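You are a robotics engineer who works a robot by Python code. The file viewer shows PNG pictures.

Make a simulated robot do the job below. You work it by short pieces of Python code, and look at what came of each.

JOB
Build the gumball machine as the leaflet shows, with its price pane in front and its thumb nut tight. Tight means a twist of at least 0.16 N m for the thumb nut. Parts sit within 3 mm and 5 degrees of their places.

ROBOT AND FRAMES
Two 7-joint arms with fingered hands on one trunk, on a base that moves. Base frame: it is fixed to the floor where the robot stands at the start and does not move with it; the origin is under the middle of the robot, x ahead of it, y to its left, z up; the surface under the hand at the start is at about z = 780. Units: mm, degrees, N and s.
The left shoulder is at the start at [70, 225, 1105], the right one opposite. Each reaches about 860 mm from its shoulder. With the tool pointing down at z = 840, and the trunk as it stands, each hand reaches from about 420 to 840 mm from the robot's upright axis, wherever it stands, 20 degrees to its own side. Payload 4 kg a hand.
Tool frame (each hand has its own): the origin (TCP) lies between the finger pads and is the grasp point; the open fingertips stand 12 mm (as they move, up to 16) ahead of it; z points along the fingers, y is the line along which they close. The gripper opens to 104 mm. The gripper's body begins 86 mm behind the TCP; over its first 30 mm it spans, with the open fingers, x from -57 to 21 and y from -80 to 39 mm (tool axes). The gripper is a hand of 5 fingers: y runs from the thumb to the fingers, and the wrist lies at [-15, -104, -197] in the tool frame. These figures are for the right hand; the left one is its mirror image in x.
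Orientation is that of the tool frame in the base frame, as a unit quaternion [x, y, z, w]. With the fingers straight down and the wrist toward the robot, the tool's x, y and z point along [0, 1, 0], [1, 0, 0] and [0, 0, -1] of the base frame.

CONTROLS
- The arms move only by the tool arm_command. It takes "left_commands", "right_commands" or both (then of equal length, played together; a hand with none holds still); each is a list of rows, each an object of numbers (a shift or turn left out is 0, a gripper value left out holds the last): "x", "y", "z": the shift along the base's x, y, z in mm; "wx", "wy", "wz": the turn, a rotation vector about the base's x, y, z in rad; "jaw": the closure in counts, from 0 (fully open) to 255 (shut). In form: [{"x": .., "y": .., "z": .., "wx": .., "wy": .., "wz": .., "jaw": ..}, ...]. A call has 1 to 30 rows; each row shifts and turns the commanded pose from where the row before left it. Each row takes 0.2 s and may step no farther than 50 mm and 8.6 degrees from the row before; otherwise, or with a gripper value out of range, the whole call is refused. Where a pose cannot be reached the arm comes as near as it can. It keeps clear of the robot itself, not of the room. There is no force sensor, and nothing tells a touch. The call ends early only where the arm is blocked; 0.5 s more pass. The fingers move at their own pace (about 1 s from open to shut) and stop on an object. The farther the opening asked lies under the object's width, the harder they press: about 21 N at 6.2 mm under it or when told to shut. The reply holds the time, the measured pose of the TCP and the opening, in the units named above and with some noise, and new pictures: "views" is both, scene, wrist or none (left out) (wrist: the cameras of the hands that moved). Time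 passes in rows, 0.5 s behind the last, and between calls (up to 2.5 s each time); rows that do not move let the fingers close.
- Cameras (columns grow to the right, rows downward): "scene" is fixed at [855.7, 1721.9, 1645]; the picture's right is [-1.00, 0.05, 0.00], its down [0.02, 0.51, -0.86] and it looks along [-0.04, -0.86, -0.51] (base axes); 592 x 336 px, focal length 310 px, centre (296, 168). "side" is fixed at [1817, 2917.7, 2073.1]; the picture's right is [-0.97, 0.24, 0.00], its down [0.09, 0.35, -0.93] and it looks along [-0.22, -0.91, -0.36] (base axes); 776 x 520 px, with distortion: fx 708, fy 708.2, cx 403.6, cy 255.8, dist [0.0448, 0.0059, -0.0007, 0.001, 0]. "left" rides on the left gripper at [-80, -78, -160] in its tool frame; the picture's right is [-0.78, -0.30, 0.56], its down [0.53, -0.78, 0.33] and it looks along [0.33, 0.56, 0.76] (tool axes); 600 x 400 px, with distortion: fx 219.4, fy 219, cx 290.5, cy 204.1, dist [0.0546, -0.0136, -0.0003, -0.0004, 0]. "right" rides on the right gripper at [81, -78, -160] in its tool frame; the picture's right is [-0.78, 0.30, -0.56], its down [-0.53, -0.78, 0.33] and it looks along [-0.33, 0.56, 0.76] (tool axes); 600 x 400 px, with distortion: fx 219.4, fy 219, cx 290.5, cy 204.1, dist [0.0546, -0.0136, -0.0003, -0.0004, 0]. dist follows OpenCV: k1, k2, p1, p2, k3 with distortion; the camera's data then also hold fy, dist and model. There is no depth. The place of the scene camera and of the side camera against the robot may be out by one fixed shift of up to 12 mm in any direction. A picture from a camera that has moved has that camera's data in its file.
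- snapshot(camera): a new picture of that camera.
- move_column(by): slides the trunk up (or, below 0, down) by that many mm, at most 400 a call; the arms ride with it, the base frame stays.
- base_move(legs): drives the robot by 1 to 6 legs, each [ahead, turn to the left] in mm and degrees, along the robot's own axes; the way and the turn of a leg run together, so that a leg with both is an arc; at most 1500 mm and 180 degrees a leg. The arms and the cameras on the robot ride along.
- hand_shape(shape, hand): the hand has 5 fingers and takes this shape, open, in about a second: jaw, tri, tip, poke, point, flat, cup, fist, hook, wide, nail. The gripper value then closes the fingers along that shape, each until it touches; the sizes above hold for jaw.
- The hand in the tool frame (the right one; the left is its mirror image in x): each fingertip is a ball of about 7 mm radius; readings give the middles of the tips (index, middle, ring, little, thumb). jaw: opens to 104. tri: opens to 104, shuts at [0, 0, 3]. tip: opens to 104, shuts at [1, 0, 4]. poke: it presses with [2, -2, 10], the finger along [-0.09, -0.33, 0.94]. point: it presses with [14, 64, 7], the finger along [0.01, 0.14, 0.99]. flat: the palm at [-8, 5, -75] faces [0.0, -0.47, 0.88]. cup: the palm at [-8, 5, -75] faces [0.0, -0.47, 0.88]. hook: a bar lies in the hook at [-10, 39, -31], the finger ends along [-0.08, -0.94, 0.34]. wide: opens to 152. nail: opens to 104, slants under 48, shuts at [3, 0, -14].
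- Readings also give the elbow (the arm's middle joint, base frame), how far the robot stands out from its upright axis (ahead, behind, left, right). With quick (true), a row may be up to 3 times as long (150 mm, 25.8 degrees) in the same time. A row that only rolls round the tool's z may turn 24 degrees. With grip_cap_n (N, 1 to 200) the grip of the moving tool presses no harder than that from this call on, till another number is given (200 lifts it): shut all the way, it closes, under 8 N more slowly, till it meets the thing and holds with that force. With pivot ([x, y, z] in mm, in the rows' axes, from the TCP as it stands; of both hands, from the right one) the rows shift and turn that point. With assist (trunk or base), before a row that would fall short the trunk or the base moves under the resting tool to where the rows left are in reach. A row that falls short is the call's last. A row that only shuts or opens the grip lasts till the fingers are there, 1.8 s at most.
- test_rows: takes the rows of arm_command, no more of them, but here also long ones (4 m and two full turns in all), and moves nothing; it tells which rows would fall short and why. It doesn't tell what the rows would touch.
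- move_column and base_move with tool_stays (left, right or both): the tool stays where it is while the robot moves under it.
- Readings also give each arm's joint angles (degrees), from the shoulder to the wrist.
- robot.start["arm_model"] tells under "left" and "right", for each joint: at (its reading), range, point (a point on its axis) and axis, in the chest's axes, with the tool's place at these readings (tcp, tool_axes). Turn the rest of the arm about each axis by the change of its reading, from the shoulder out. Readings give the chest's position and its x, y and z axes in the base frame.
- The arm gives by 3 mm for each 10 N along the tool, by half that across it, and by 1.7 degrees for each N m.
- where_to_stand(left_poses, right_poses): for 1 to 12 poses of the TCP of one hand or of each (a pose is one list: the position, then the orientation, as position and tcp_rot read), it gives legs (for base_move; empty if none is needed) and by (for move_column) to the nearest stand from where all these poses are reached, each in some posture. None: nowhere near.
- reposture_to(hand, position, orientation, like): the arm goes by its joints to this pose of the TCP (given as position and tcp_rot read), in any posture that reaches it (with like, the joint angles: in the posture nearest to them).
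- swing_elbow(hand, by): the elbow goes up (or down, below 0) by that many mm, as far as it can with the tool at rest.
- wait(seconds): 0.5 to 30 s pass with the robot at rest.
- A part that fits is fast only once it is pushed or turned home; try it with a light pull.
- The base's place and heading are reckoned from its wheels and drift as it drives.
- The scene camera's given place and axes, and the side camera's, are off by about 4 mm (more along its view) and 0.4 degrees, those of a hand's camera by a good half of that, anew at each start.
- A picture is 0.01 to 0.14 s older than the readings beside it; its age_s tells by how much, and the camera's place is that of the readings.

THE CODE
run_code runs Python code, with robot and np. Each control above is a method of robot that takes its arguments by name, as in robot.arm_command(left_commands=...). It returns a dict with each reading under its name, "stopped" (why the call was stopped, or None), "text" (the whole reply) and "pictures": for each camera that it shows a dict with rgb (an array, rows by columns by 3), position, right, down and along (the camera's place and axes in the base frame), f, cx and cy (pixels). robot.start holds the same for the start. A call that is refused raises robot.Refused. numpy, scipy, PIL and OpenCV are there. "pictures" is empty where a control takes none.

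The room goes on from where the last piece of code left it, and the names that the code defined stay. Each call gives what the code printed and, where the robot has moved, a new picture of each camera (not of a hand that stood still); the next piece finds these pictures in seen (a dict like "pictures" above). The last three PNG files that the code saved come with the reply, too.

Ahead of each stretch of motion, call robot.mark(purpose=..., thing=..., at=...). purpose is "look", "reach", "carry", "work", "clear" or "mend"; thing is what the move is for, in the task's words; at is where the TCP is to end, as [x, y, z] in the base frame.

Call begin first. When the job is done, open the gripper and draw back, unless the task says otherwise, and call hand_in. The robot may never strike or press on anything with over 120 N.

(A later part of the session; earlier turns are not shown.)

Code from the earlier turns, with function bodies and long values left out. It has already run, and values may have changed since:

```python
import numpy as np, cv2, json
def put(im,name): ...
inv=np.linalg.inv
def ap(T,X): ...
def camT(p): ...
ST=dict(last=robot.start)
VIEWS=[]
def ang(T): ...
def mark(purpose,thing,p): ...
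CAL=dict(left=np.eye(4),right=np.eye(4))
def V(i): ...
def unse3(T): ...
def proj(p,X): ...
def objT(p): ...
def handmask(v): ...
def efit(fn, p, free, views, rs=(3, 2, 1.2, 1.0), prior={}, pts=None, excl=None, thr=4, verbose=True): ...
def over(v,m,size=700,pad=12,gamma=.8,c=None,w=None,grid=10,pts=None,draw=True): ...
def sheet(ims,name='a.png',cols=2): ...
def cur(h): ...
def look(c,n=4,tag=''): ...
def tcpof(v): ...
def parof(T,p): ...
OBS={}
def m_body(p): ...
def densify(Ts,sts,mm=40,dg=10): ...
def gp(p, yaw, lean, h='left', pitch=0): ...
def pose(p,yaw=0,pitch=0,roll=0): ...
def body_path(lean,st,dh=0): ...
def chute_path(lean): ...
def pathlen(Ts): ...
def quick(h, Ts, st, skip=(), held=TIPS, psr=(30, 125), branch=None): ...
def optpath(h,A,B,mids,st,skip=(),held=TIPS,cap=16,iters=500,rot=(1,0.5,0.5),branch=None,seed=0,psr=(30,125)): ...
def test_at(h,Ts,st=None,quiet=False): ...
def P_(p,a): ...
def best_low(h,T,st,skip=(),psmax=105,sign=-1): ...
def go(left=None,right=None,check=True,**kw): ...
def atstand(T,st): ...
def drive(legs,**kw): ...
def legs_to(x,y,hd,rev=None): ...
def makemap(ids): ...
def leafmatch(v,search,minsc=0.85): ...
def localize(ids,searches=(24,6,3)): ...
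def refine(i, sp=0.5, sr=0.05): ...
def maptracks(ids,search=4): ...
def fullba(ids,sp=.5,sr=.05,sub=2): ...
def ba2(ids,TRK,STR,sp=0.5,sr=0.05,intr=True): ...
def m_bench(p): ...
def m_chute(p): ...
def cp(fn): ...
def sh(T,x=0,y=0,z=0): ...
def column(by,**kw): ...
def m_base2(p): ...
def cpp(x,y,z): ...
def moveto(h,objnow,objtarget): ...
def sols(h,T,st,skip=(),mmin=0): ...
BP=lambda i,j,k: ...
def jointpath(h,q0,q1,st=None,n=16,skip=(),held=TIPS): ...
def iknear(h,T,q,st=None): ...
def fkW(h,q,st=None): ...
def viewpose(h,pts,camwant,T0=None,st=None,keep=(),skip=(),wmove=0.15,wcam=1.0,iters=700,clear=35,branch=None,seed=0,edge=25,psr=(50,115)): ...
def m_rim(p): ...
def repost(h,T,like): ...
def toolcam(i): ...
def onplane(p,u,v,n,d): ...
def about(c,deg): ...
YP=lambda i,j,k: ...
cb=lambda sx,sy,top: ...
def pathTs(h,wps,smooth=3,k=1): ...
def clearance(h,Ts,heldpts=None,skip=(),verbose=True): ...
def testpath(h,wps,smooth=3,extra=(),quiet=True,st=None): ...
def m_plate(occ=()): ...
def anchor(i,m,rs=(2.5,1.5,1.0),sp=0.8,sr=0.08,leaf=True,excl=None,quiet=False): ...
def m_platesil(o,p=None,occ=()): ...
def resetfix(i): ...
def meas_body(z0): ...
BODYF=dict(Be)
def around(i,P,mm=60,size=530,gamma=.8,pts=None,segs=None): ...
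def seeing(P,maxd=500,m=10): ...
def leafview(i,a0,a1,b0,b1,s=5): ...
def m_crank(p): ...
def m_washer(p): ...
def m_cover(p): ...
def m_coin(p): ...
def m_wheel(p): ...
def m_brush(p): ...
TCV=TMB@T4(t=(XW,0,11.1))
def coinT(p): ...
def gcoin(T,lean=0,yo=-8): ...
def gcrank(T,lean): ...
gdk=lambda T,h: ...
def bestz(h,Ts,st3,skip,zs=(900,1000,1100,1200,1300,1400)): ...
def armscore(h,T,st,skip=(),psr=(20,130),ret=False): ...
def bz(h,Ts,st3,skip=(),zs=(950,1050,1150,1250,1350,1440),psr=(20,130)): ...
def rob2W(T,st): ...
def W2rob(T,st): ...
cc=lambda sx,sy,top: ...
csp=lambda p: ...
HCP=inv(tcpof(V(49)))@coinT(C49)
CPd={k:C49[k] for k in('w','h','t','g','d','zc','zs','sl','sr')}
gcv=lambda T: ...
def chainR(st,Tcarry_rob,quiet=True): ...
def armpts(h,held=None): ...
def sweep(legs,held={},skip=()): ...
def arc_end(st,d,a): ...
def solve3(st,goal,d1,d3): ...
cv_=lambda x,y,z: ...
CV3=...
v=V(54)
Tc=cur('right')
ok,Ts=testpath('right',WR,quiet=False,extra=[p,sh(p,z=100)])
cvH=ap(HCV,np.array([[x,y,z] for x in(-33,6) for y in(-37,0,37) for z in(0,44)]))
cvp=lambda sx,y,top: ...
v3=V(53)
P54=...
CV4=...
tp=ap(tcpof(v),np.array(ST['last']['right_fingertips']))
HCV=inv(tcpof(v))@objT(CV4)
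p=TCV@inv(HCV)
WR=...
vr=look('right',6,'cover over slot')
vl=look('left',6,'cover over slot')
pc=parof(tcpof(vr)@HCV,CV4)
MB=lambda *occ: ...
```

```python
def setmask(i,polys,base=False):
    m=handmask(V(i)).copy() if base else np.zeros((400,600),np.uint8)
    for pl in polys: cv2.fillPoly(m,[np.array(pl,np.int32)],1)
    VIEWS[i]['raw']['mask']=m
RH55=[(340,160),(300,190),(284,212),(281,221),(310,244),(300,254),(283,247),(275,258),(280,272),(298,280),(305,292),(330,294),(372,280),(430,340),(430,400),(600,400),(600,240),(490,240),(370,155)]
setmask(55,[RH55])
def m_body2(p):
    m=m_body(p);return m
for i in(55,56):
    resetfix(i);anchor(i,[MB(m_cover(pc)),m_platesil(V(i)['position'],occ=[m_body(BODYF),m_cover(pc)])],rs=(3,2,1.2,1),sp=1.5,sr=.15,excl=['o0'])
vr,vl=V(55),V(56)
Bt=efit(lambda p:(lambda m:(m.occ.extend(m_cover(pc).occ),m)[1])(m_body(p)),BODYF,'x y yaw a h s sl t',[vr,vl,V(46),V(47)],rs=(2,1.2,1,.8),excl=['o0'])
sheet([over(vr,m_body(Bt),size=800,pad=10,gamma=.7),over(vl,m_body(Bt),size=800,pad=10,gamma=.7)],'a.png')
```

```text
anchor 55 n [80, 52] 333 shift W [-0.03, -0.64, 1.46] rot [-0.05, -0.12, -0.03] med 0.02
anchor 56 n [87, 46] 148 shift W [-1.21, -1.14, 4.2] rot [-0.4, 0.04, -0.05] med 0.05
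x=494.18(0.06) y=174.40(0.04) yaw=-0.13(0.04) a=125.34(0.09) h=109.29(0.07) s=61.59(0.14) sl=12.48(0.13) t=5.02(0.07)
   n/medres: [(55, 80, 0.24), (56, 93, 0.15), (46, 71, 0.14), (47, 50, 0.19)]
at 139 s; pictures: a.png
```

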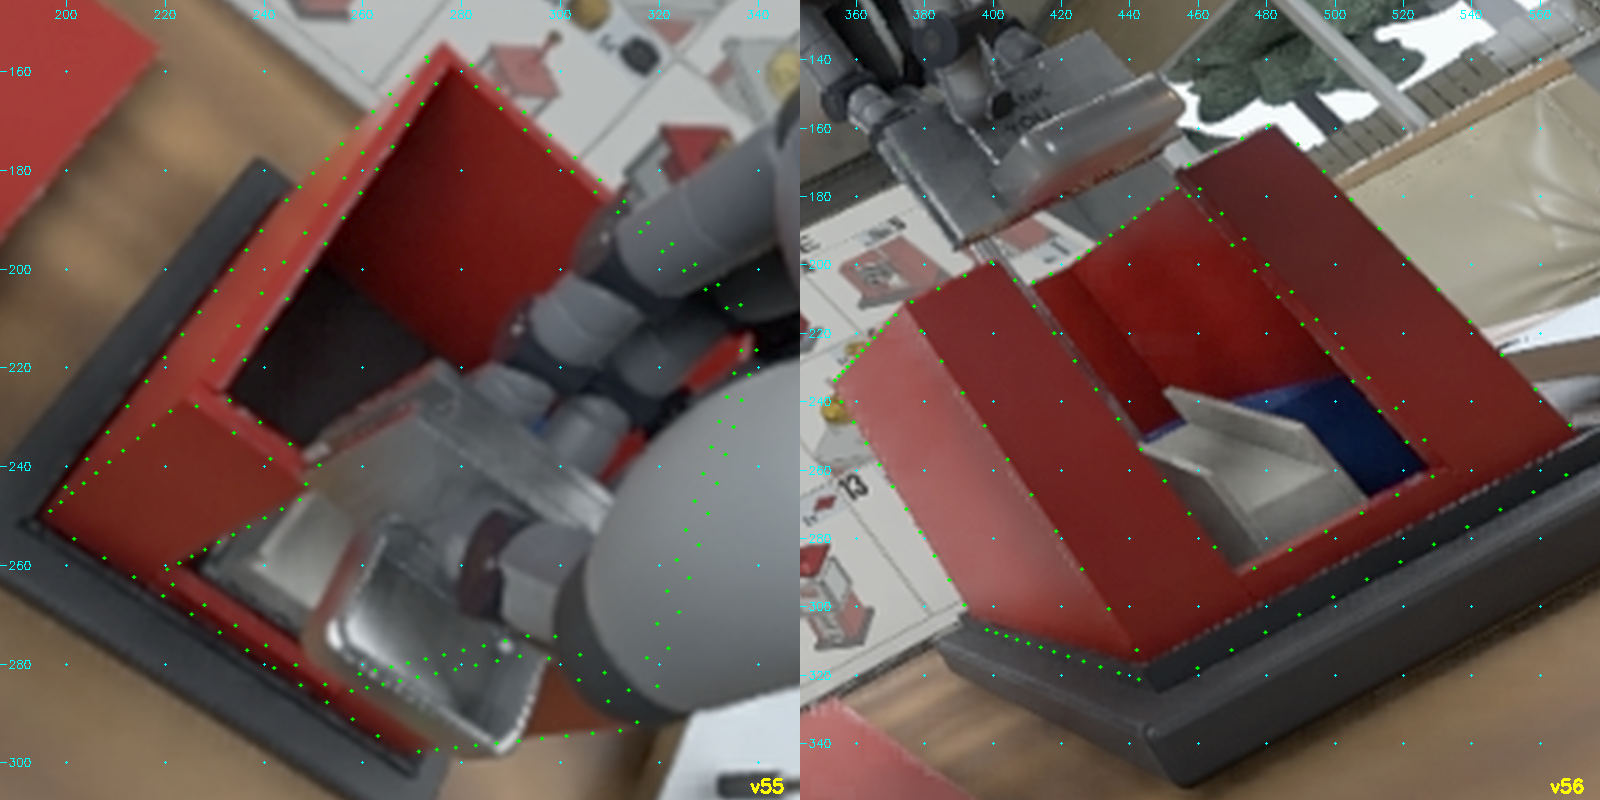

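```python
BODYF=dict(BODYF,s=61.7,sl=12.2)
v=V(55)
bpt=lambda x,y,z:ap(objT(BODYF),np.array([[x,y,z]]))
a_=BODYF['a']/2;h_=BODYF['h']
print(proj(v,np.r_[bpt(-a_,a_,h_),bpt(-a_+5,a_-5,h_),bpt(a_,a_,h_),bpt(a_-5,a_-5,h_),bpt(-a_,31,h_)]))
sheet([over(v,MB(m_cover(pc)),size=800,c=(240,235),w=50,gamma=.7),over(v,MB(m_cover(pc)),size=800,c=(280,170),w=50,gamma=.7),over(v,m_cover(pc),size=800,c=(275,238),w=64,gamma=.9,draw=False),over(V(56),m_cover(pc),size=800,c=(415,165),w=110,gamma=.9,draw=False)],'a.png')
```

```text
[[224.1 226.2]
 [231.2 225.3]
 [276.2 153.5]
 [277.6 158.2]
 [250.4 244.8]]
at 139 s; pictures: a.png
```

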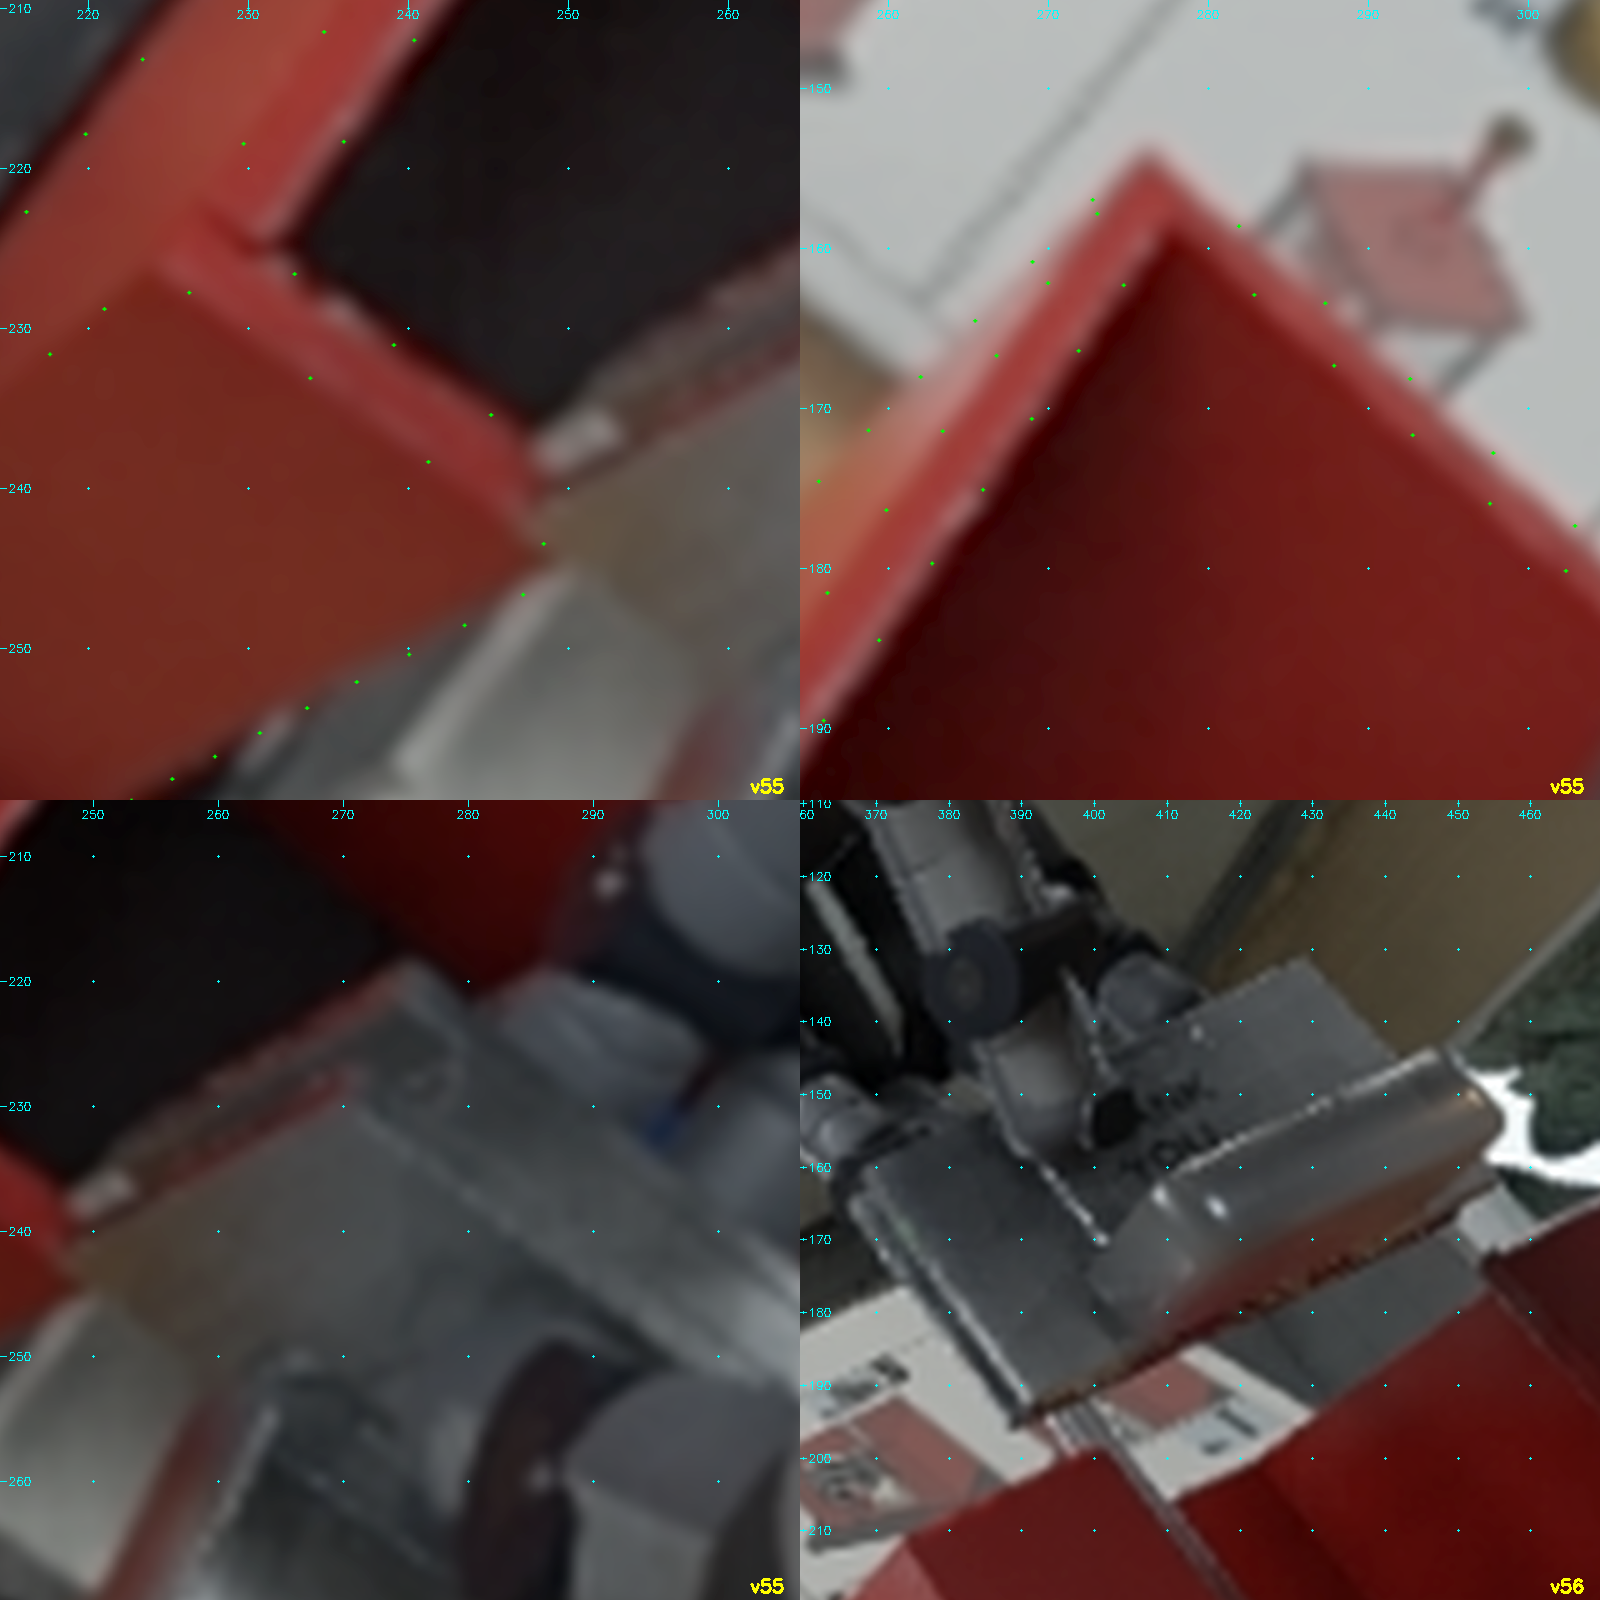

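```python
for i in(55,56): anchor(i,[MB(m_cover(pc))],rs=(1.5,1.2,1),sp=1.0,sr=.15,excl=['o0'],leaf=False)
vr,vl=V(55),V(56)
PP=[(vr,cvp(1,1,1),(275.6,218),.5),(vr,cvp(-1,1,1),(269.8,229.2),.7),(vl,cvp(-1,-1,1),(428.3,130.8),.5),(vl,cvp(-1,1,0),(391.8,192.5),.6),(vl,cvp(1,1,0),(388.5,196),.6),(vl,cvp(-1,1,1),(368.5,160),.7)]
C5=efit(m_cover,pc,'x y z yaw rx ry',[vr,vl],rs=(0,1.5,1,.8),pts=PP,excl={55:['cup','bot','gr'],56:['cup','gr']})
C5b=efit(m_cover,C5,'x y z yaw rx ry w h t',[vr,vl],rs=(1,.8),pts=PP,excl={55:['cup','bot','gr'],56:['cup','gr']},prior=dict(w=.5,h=.5,t=.3))
print('rel to slot',unse3(inv(TCV)@objT(C5)).round(2),unse3(inv(TCV)@objT(C5b)).round(2))
sheet([over(vr,m_cover(C5),size=800,c=(275,245),w=80,gamma=.8),over(vl,m_cover(C5),size=800,c=(415,165),w=110,gamma=.8),over(vr,MB(m_cover(pc)),size=800,pad=10,gamma=.8),over(vl,MB(m_cover(pc)),size=800,c=(430,200),w=140,gamma=.8)],'a.png')
```

```text
anchor 55 n [80] 0 shift W [-0.49, 0.84, -0.1] rot [0.01, 0.23, -0.3] med 0.14
anchor 56 n [93] 0 shift W [-0.78, -0.45, -1.26] rot [0.15, -0.23, 0.06] med 0.12
x=432.55(0.42) y=176.01(0.20) z=914.59(0.10) yaw=-0.44(0.23) rx=0.69(0.22) ry=1.68(0.56)
   n/medres: [(55, 28, 0.26), (56, 53, 0.18)]
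x=432.75(0.48) y=175.93(0.29) z=914.60(0.12) yaw=0.08(0.48) rx=0.54(0.22) ry=1.53(0.59) w=73.91(0.48) h=43.77(0.18) t=12.31(0.26)
   n/medres: [(55, 28, 0.18), (56, 53, 0.19)]
rel to slot [ -1.4   1.6 105.9   0.7   1.7  -0.3] [ -1.2   1.5 105.9   0.5   1.5   0.2]
at 139 s; pictures: a.png
```

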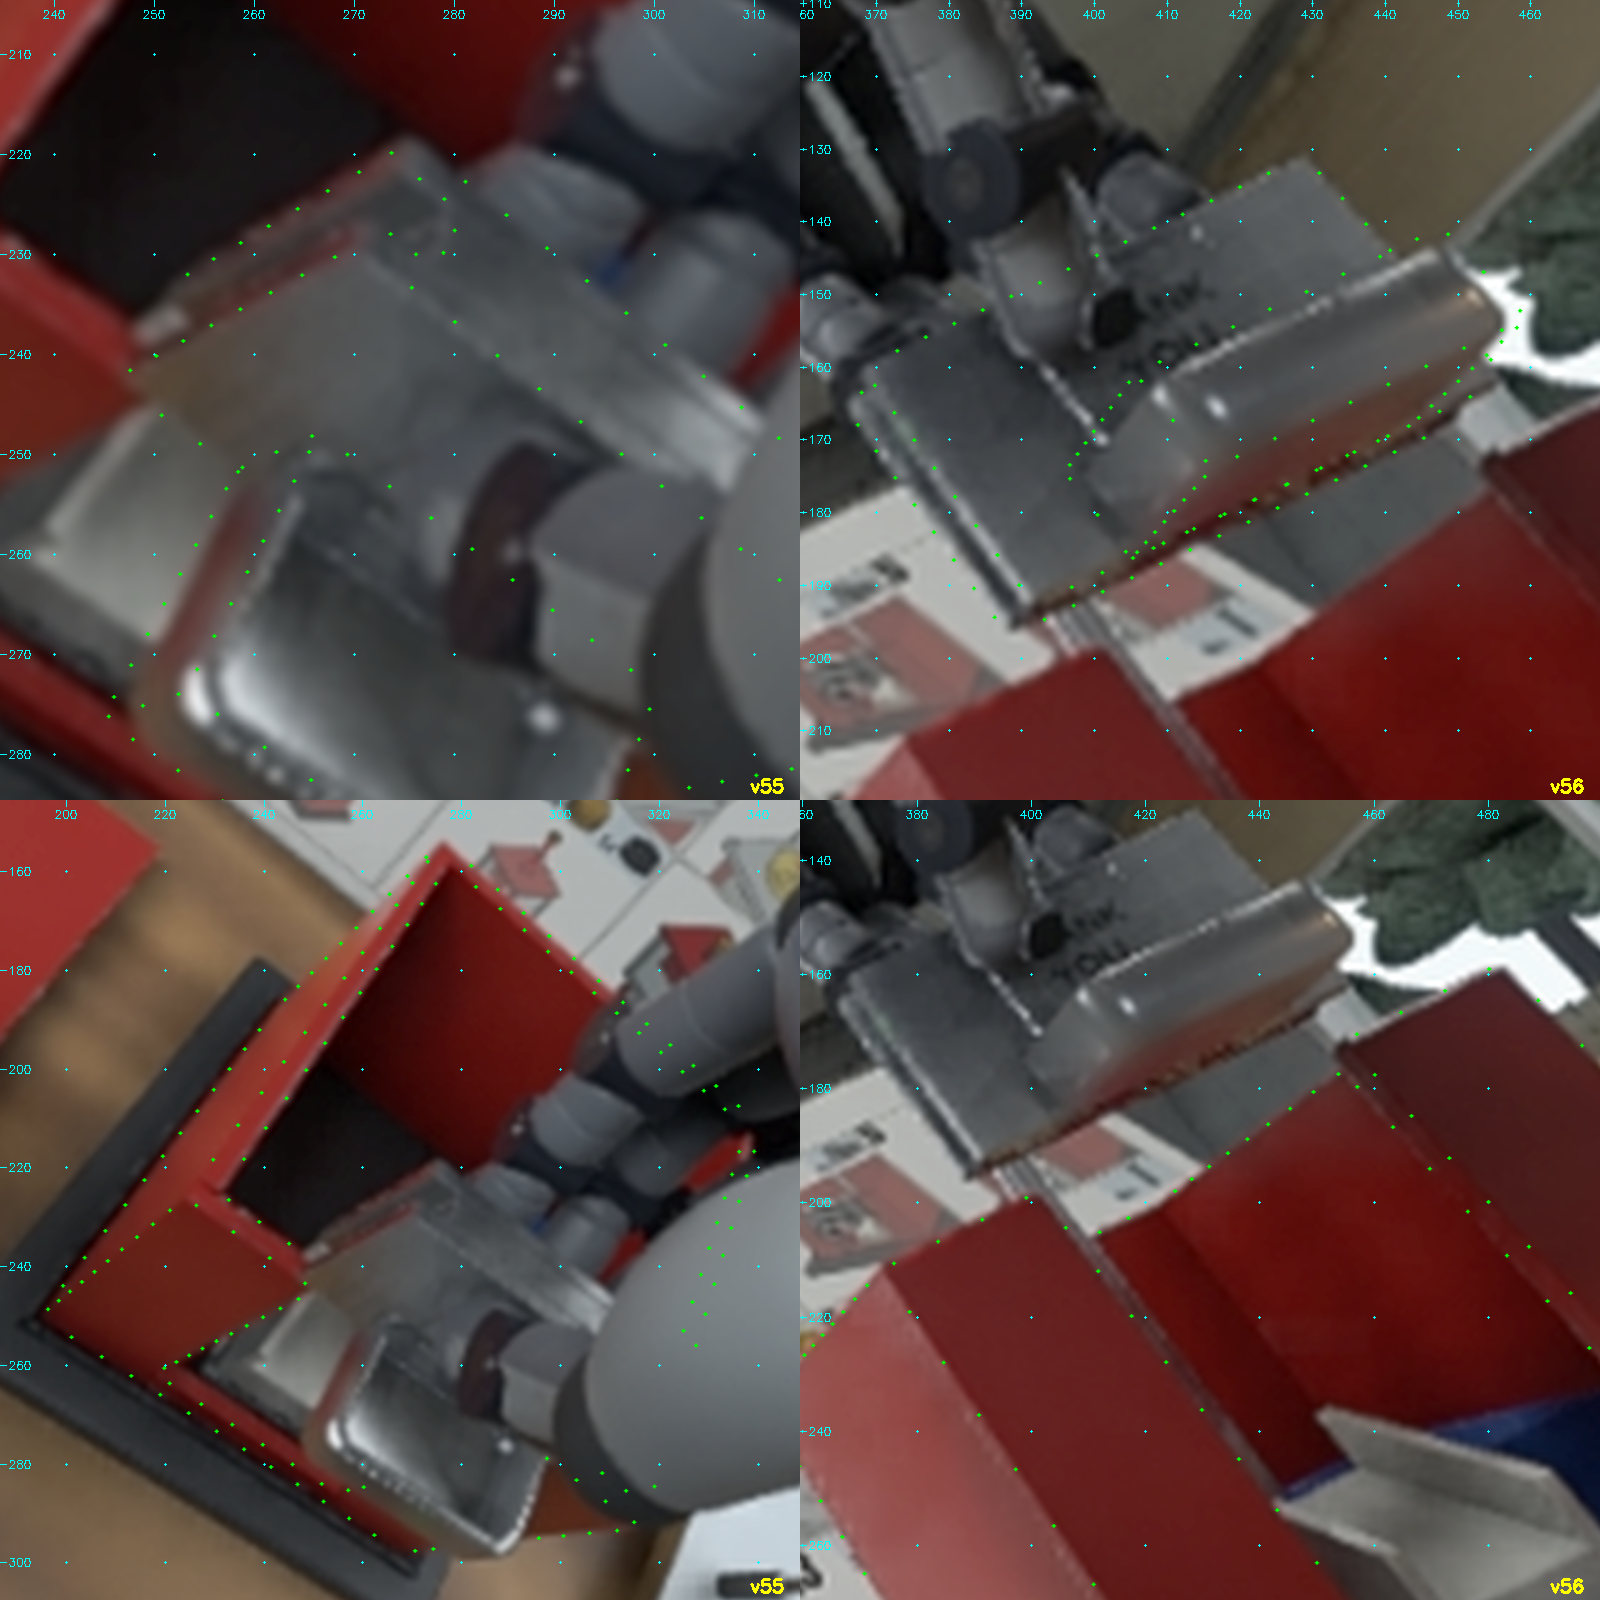

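```python
Cm=dict(C5,x=432.9,ry=1.1,rx=.5,yaw=-.2)
Tt=moveto('right',objT(Cm),sh(TCV,z=91))
go(right=[(sh(Tt,z=11.5),2.5,None,1),(sh(Tt,z=9.5),2,None),(Tt,4,None)],smooth=1)
def meas_cover(z,Hc,ids=None):
    vr=look('right',6,'cover');vl=look('left',6,'cover');ir,il=vr['id'],vl['id']
    setmask(ir,[RH55]);VIEWS[il]['fix']=inv(camT(VIEWS[il]['raw'])@CAL['left'])@camT(VIEWS[56]['raw'])@CAL['left']@VIEWS[56]['fix']
    pc=parof(sh(TCV,z=z),C5)
    anchor(ir,[MB(m_cover(pc))],rs=(3,2,1.2,1),sp=1.5,sr=.2,excl=['o0'],leaf=False);anchor(il,[MB(m_cover(pc))],rs=(1.2,1),sp=.3,sr=.05,excl=['o0'],leaf=False)
    vr,vl=V(ir),V(il);pc=parof(camT(vr)@Hc,C5);print('from own camera',unse3(inv(TCV)@objT(pc)).round(2))
    f=lambda p:(lambda m:(m.occ.extend(m_body(BODYF).occ),m)[1])(m_cover(p))
    C=efit(f,pc,'x y z yaw rx ry',[vr,vl],rs=(2,1.5,1,.8),excl={ir:['cup','bot','gr'],il:['cup','gr']},prior=dict(yaw=.7,ry=1,rx=1))
    print('rel to slot',unse3(inv(TCV)@objT(C)).round(2))
    sheet([over(vr,f(C),size=800,c=(270,245),w=90,gamma=.8),over(vl,f(C),size=800,pad=20,gamma=.8)],'a.png')
    sheet([over(vr,f(C),size=800,c=(270,245),w=90,gamma=.8,draw=False),over(vl,f(C),size=800,pad=20,gamma=.8,draw=False)],'b.png')
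    return C
HcamCV=inv(camT(V(55)))@objT(C5)
C6=meas_cover(91,HcamCV)
```

```text
right W [434.1 186.8 937. ] ypr [ 6.4  3.2 -0.5] w 10.0 q [82.5, 1.3, -101.0, 103.7, -137.7, 95.5, -69.9] elbow [ 434.8 -125.6 1180.8]
   err [-0.9  0.   0.8] [0.2 0.4 0.1] rows 5
view 57 right cover
view 58 left cover
anchor 57 n [74] 0 shift W [-0.78, 0.16, 1.3] rot [-0.11, 0.14, -0.35] med 0.12
anchor 58 n [87] 0 shift W [0.07, 0.05, -0.04] rot [-0.0, -0.02, -0.01] med 0.12
from own camera [-1.9 -0.1 91.7  0.4  1.  -0.1]
x=432.05(0.49) y=175.10(0.26) z=899.78(0.10) yaw=0.18(0.40) rx=1.10(0.29) ry=0.53(0.60)
   n/medres: [(57, 27, 0.17), (58, 46, 0.27)]
rel to slot [-1.9  0.7 91.1  1.1  0.5  0.3]
at 141 s; pictures: scene, right, side, a.png, b.png
```

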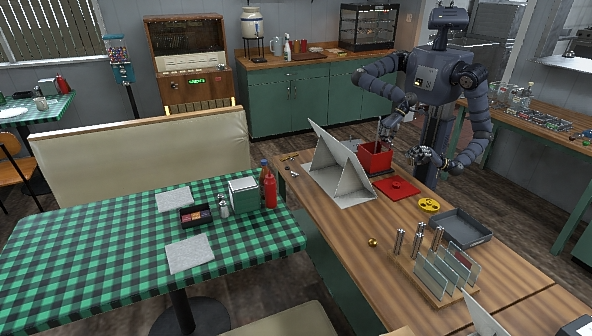

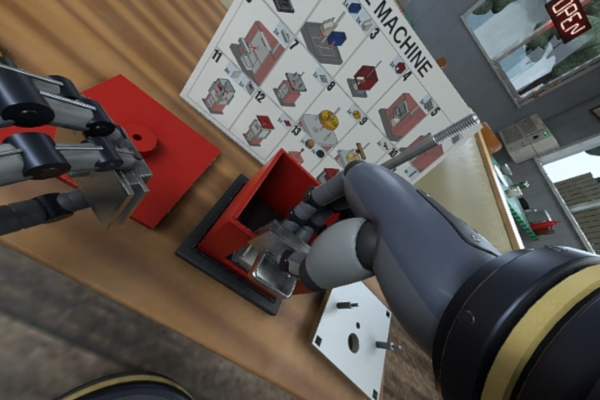

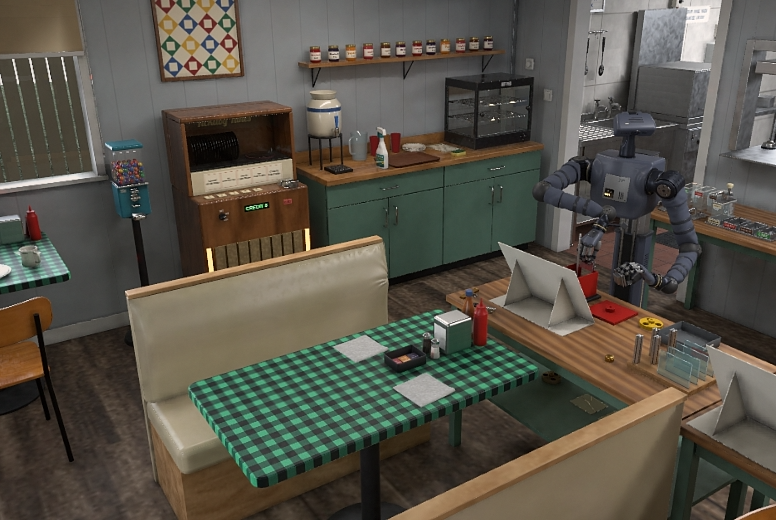

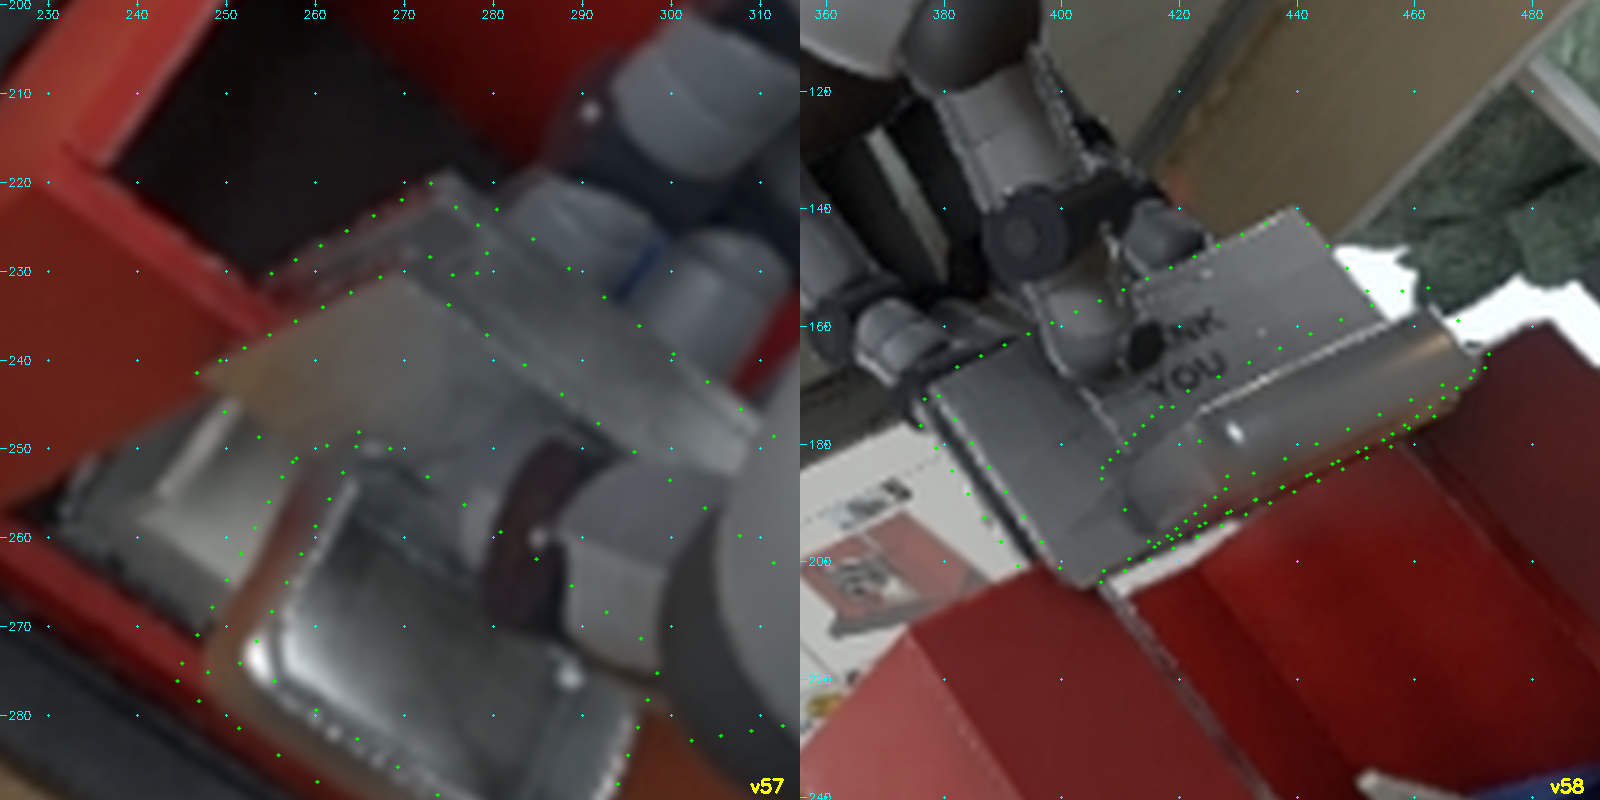

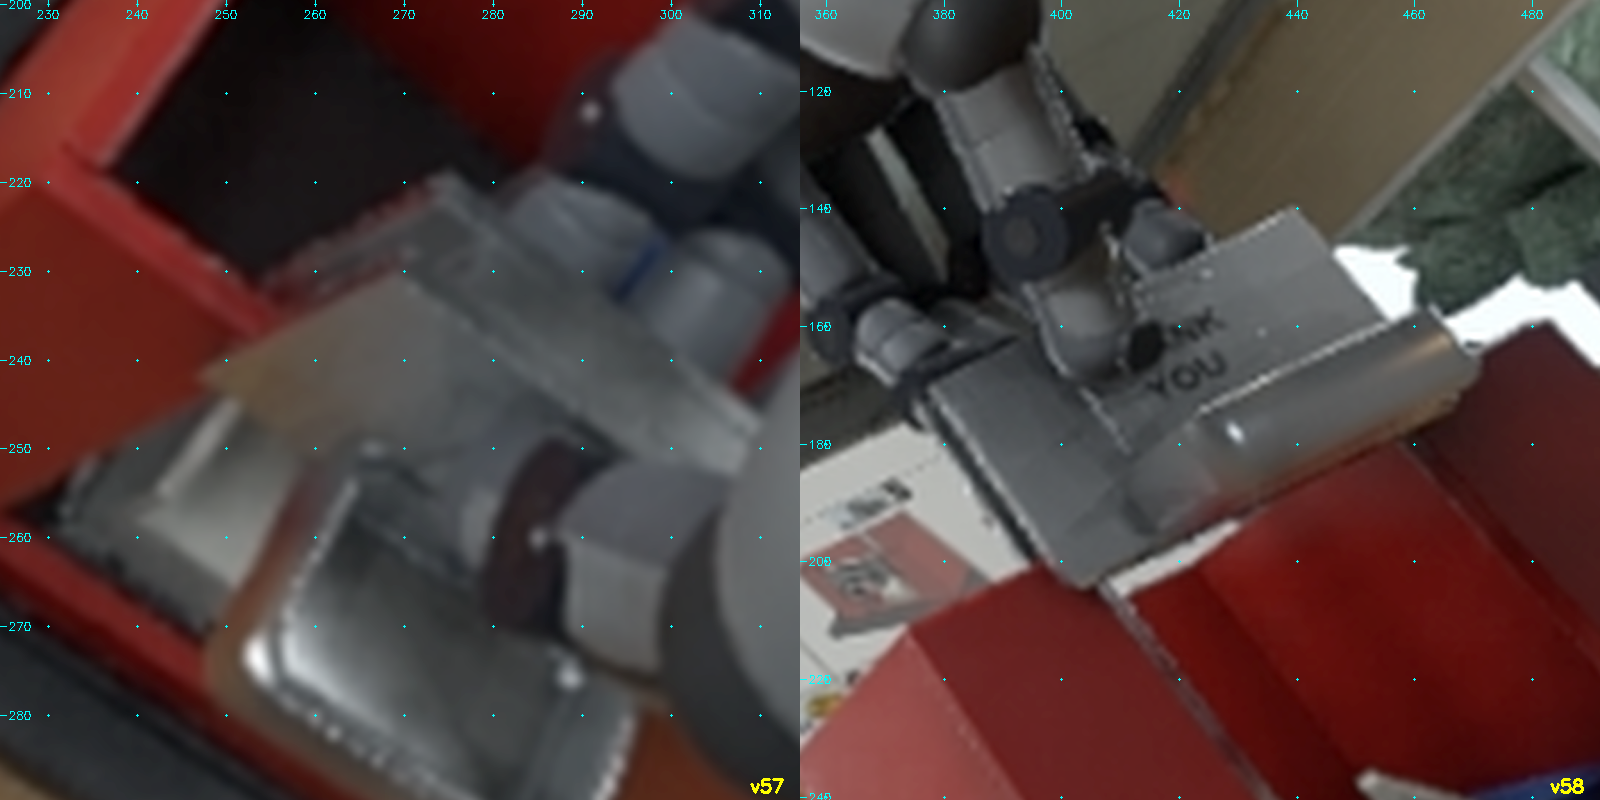

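```python
Tc=cur('right');Tt=moveto('right',objT(dict(C6,x=433.0,y=174.6,rx=.5,ry=.7,yaw=0)),sh(TCV,z=0.6))
go(right=[(sh(Tt,z=78),6,None,.5),(sh(Tt,z=10),12,None),(Tt,5,None)],smooth=2)
C7=meas_cover(1.1,HcamCV);print(ST['last']['right_fingertips'])
```

```text
right W [434.2 186.4 846.7] ypr [ 6.2  4.  -1. ] w 9.9 q [75.0, -1.0, -110.3, 96.1, -146.2, 88.7, -65.9] elbow [ 424.3 -113.8 1135.4]
   err [-0.5 -0.5  0.3] [ 0.1 -0.2 -0.1] rows 11
view 59 right cover
view 60 left cover
anchor 59 n [69] 0 shift W [0.34, 0.04, 1.91] rot [-0.15, -0.06, -0.34] med 0.13
anchor 60 n [68] 0 shift W [-0.07, 0.13, 0.02] rot [0.0, -0.01, -0.03] med 0.1
from own camera [-0.6 -0.3  1.6  0.1  0.3 -0.3]
x=432.78(0.49) y=174.98(0.27) z=810.68(0.11) yaw=-0.43(0.19) rx=0.76(0.26) ry=0.05(0.63)
   n/medres: [(59, 20, 0.12), (60, 37, 0.25)]
rel to slot [-1.2  0.6  2.   0.8  0.1 -0.3]
[[5.5, 11.7, 4.0], [-9.9, 10.4, 3.0], [-26.5, 8.8, -0.3], [-43.2, 9.3, -13.0], [0.0, -13.2, 3.5]]
at 143 s; pictures: scene, right, side, a.png, b.png
```

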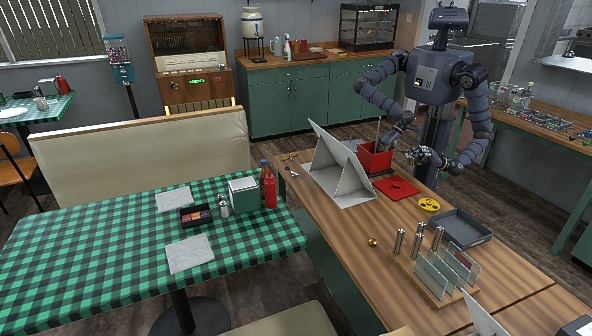

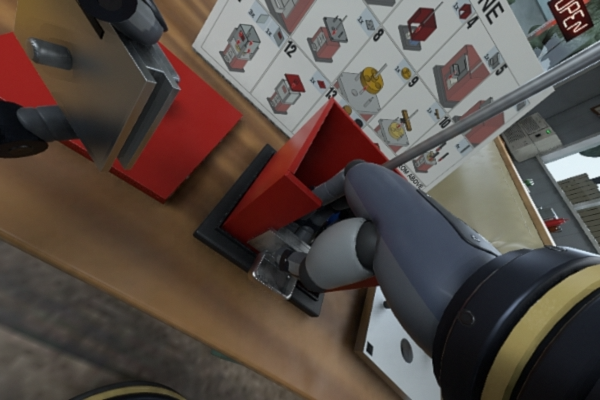

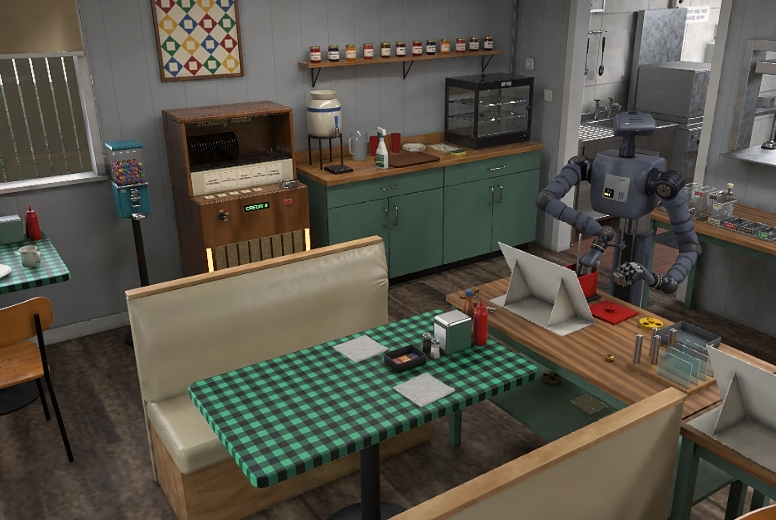

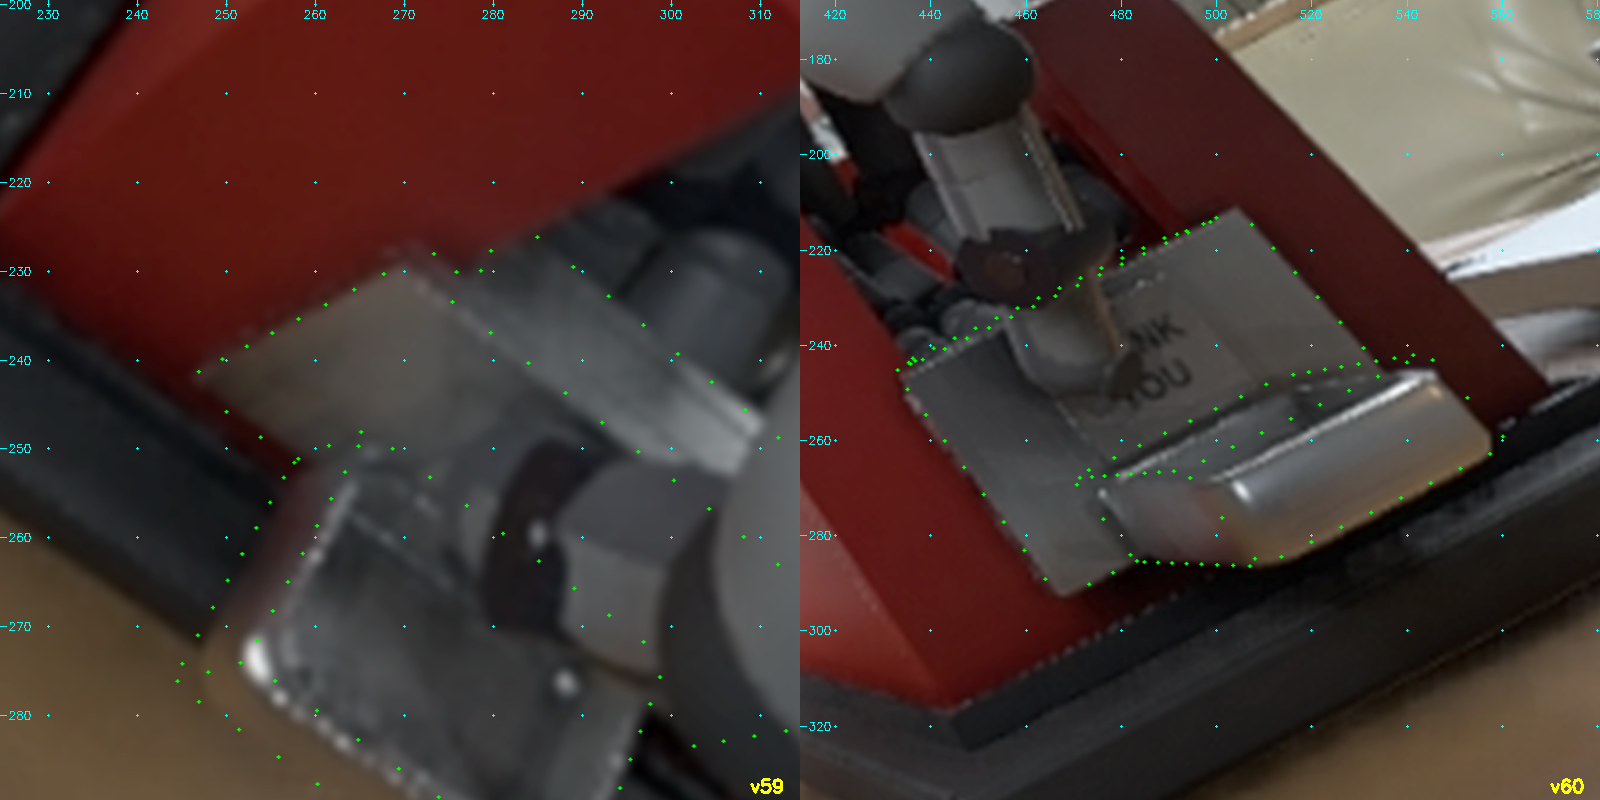

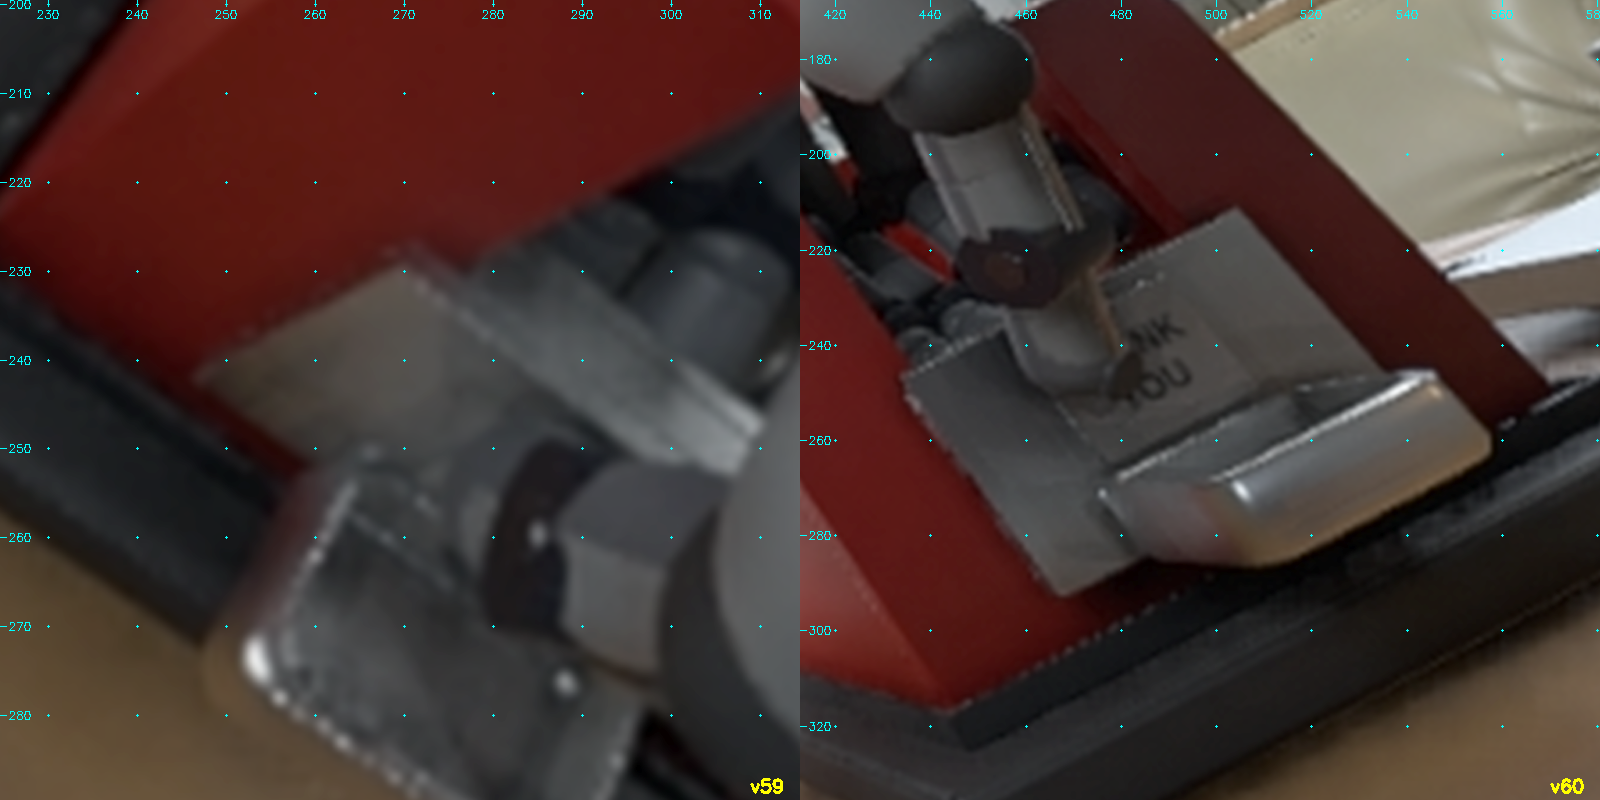

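```python
vr,vl=V(59),V(60)
pc=parof(tcpof(vl)@HCP,dict(CPd,lying=0))
sheet([over(vr,m_coin(pc),size=800,c=(100,100),w=200,gamma=.7),over(vl,m_coin(pc),size=800,pad=10,gamma=.7),over(V(57),m_coin(pc),size=800,pad=15,gamma=.7),over(V(55),m_coin(pc),size=800,pad=15,gamma=.7)],'a.png')
put(over(vr,m_coin(pc),size=1200,c=(100,100),w=200,gamma=.6,draw=False),'b.png')
```

```text
at 143 s; pictures: a.png, b.png
```

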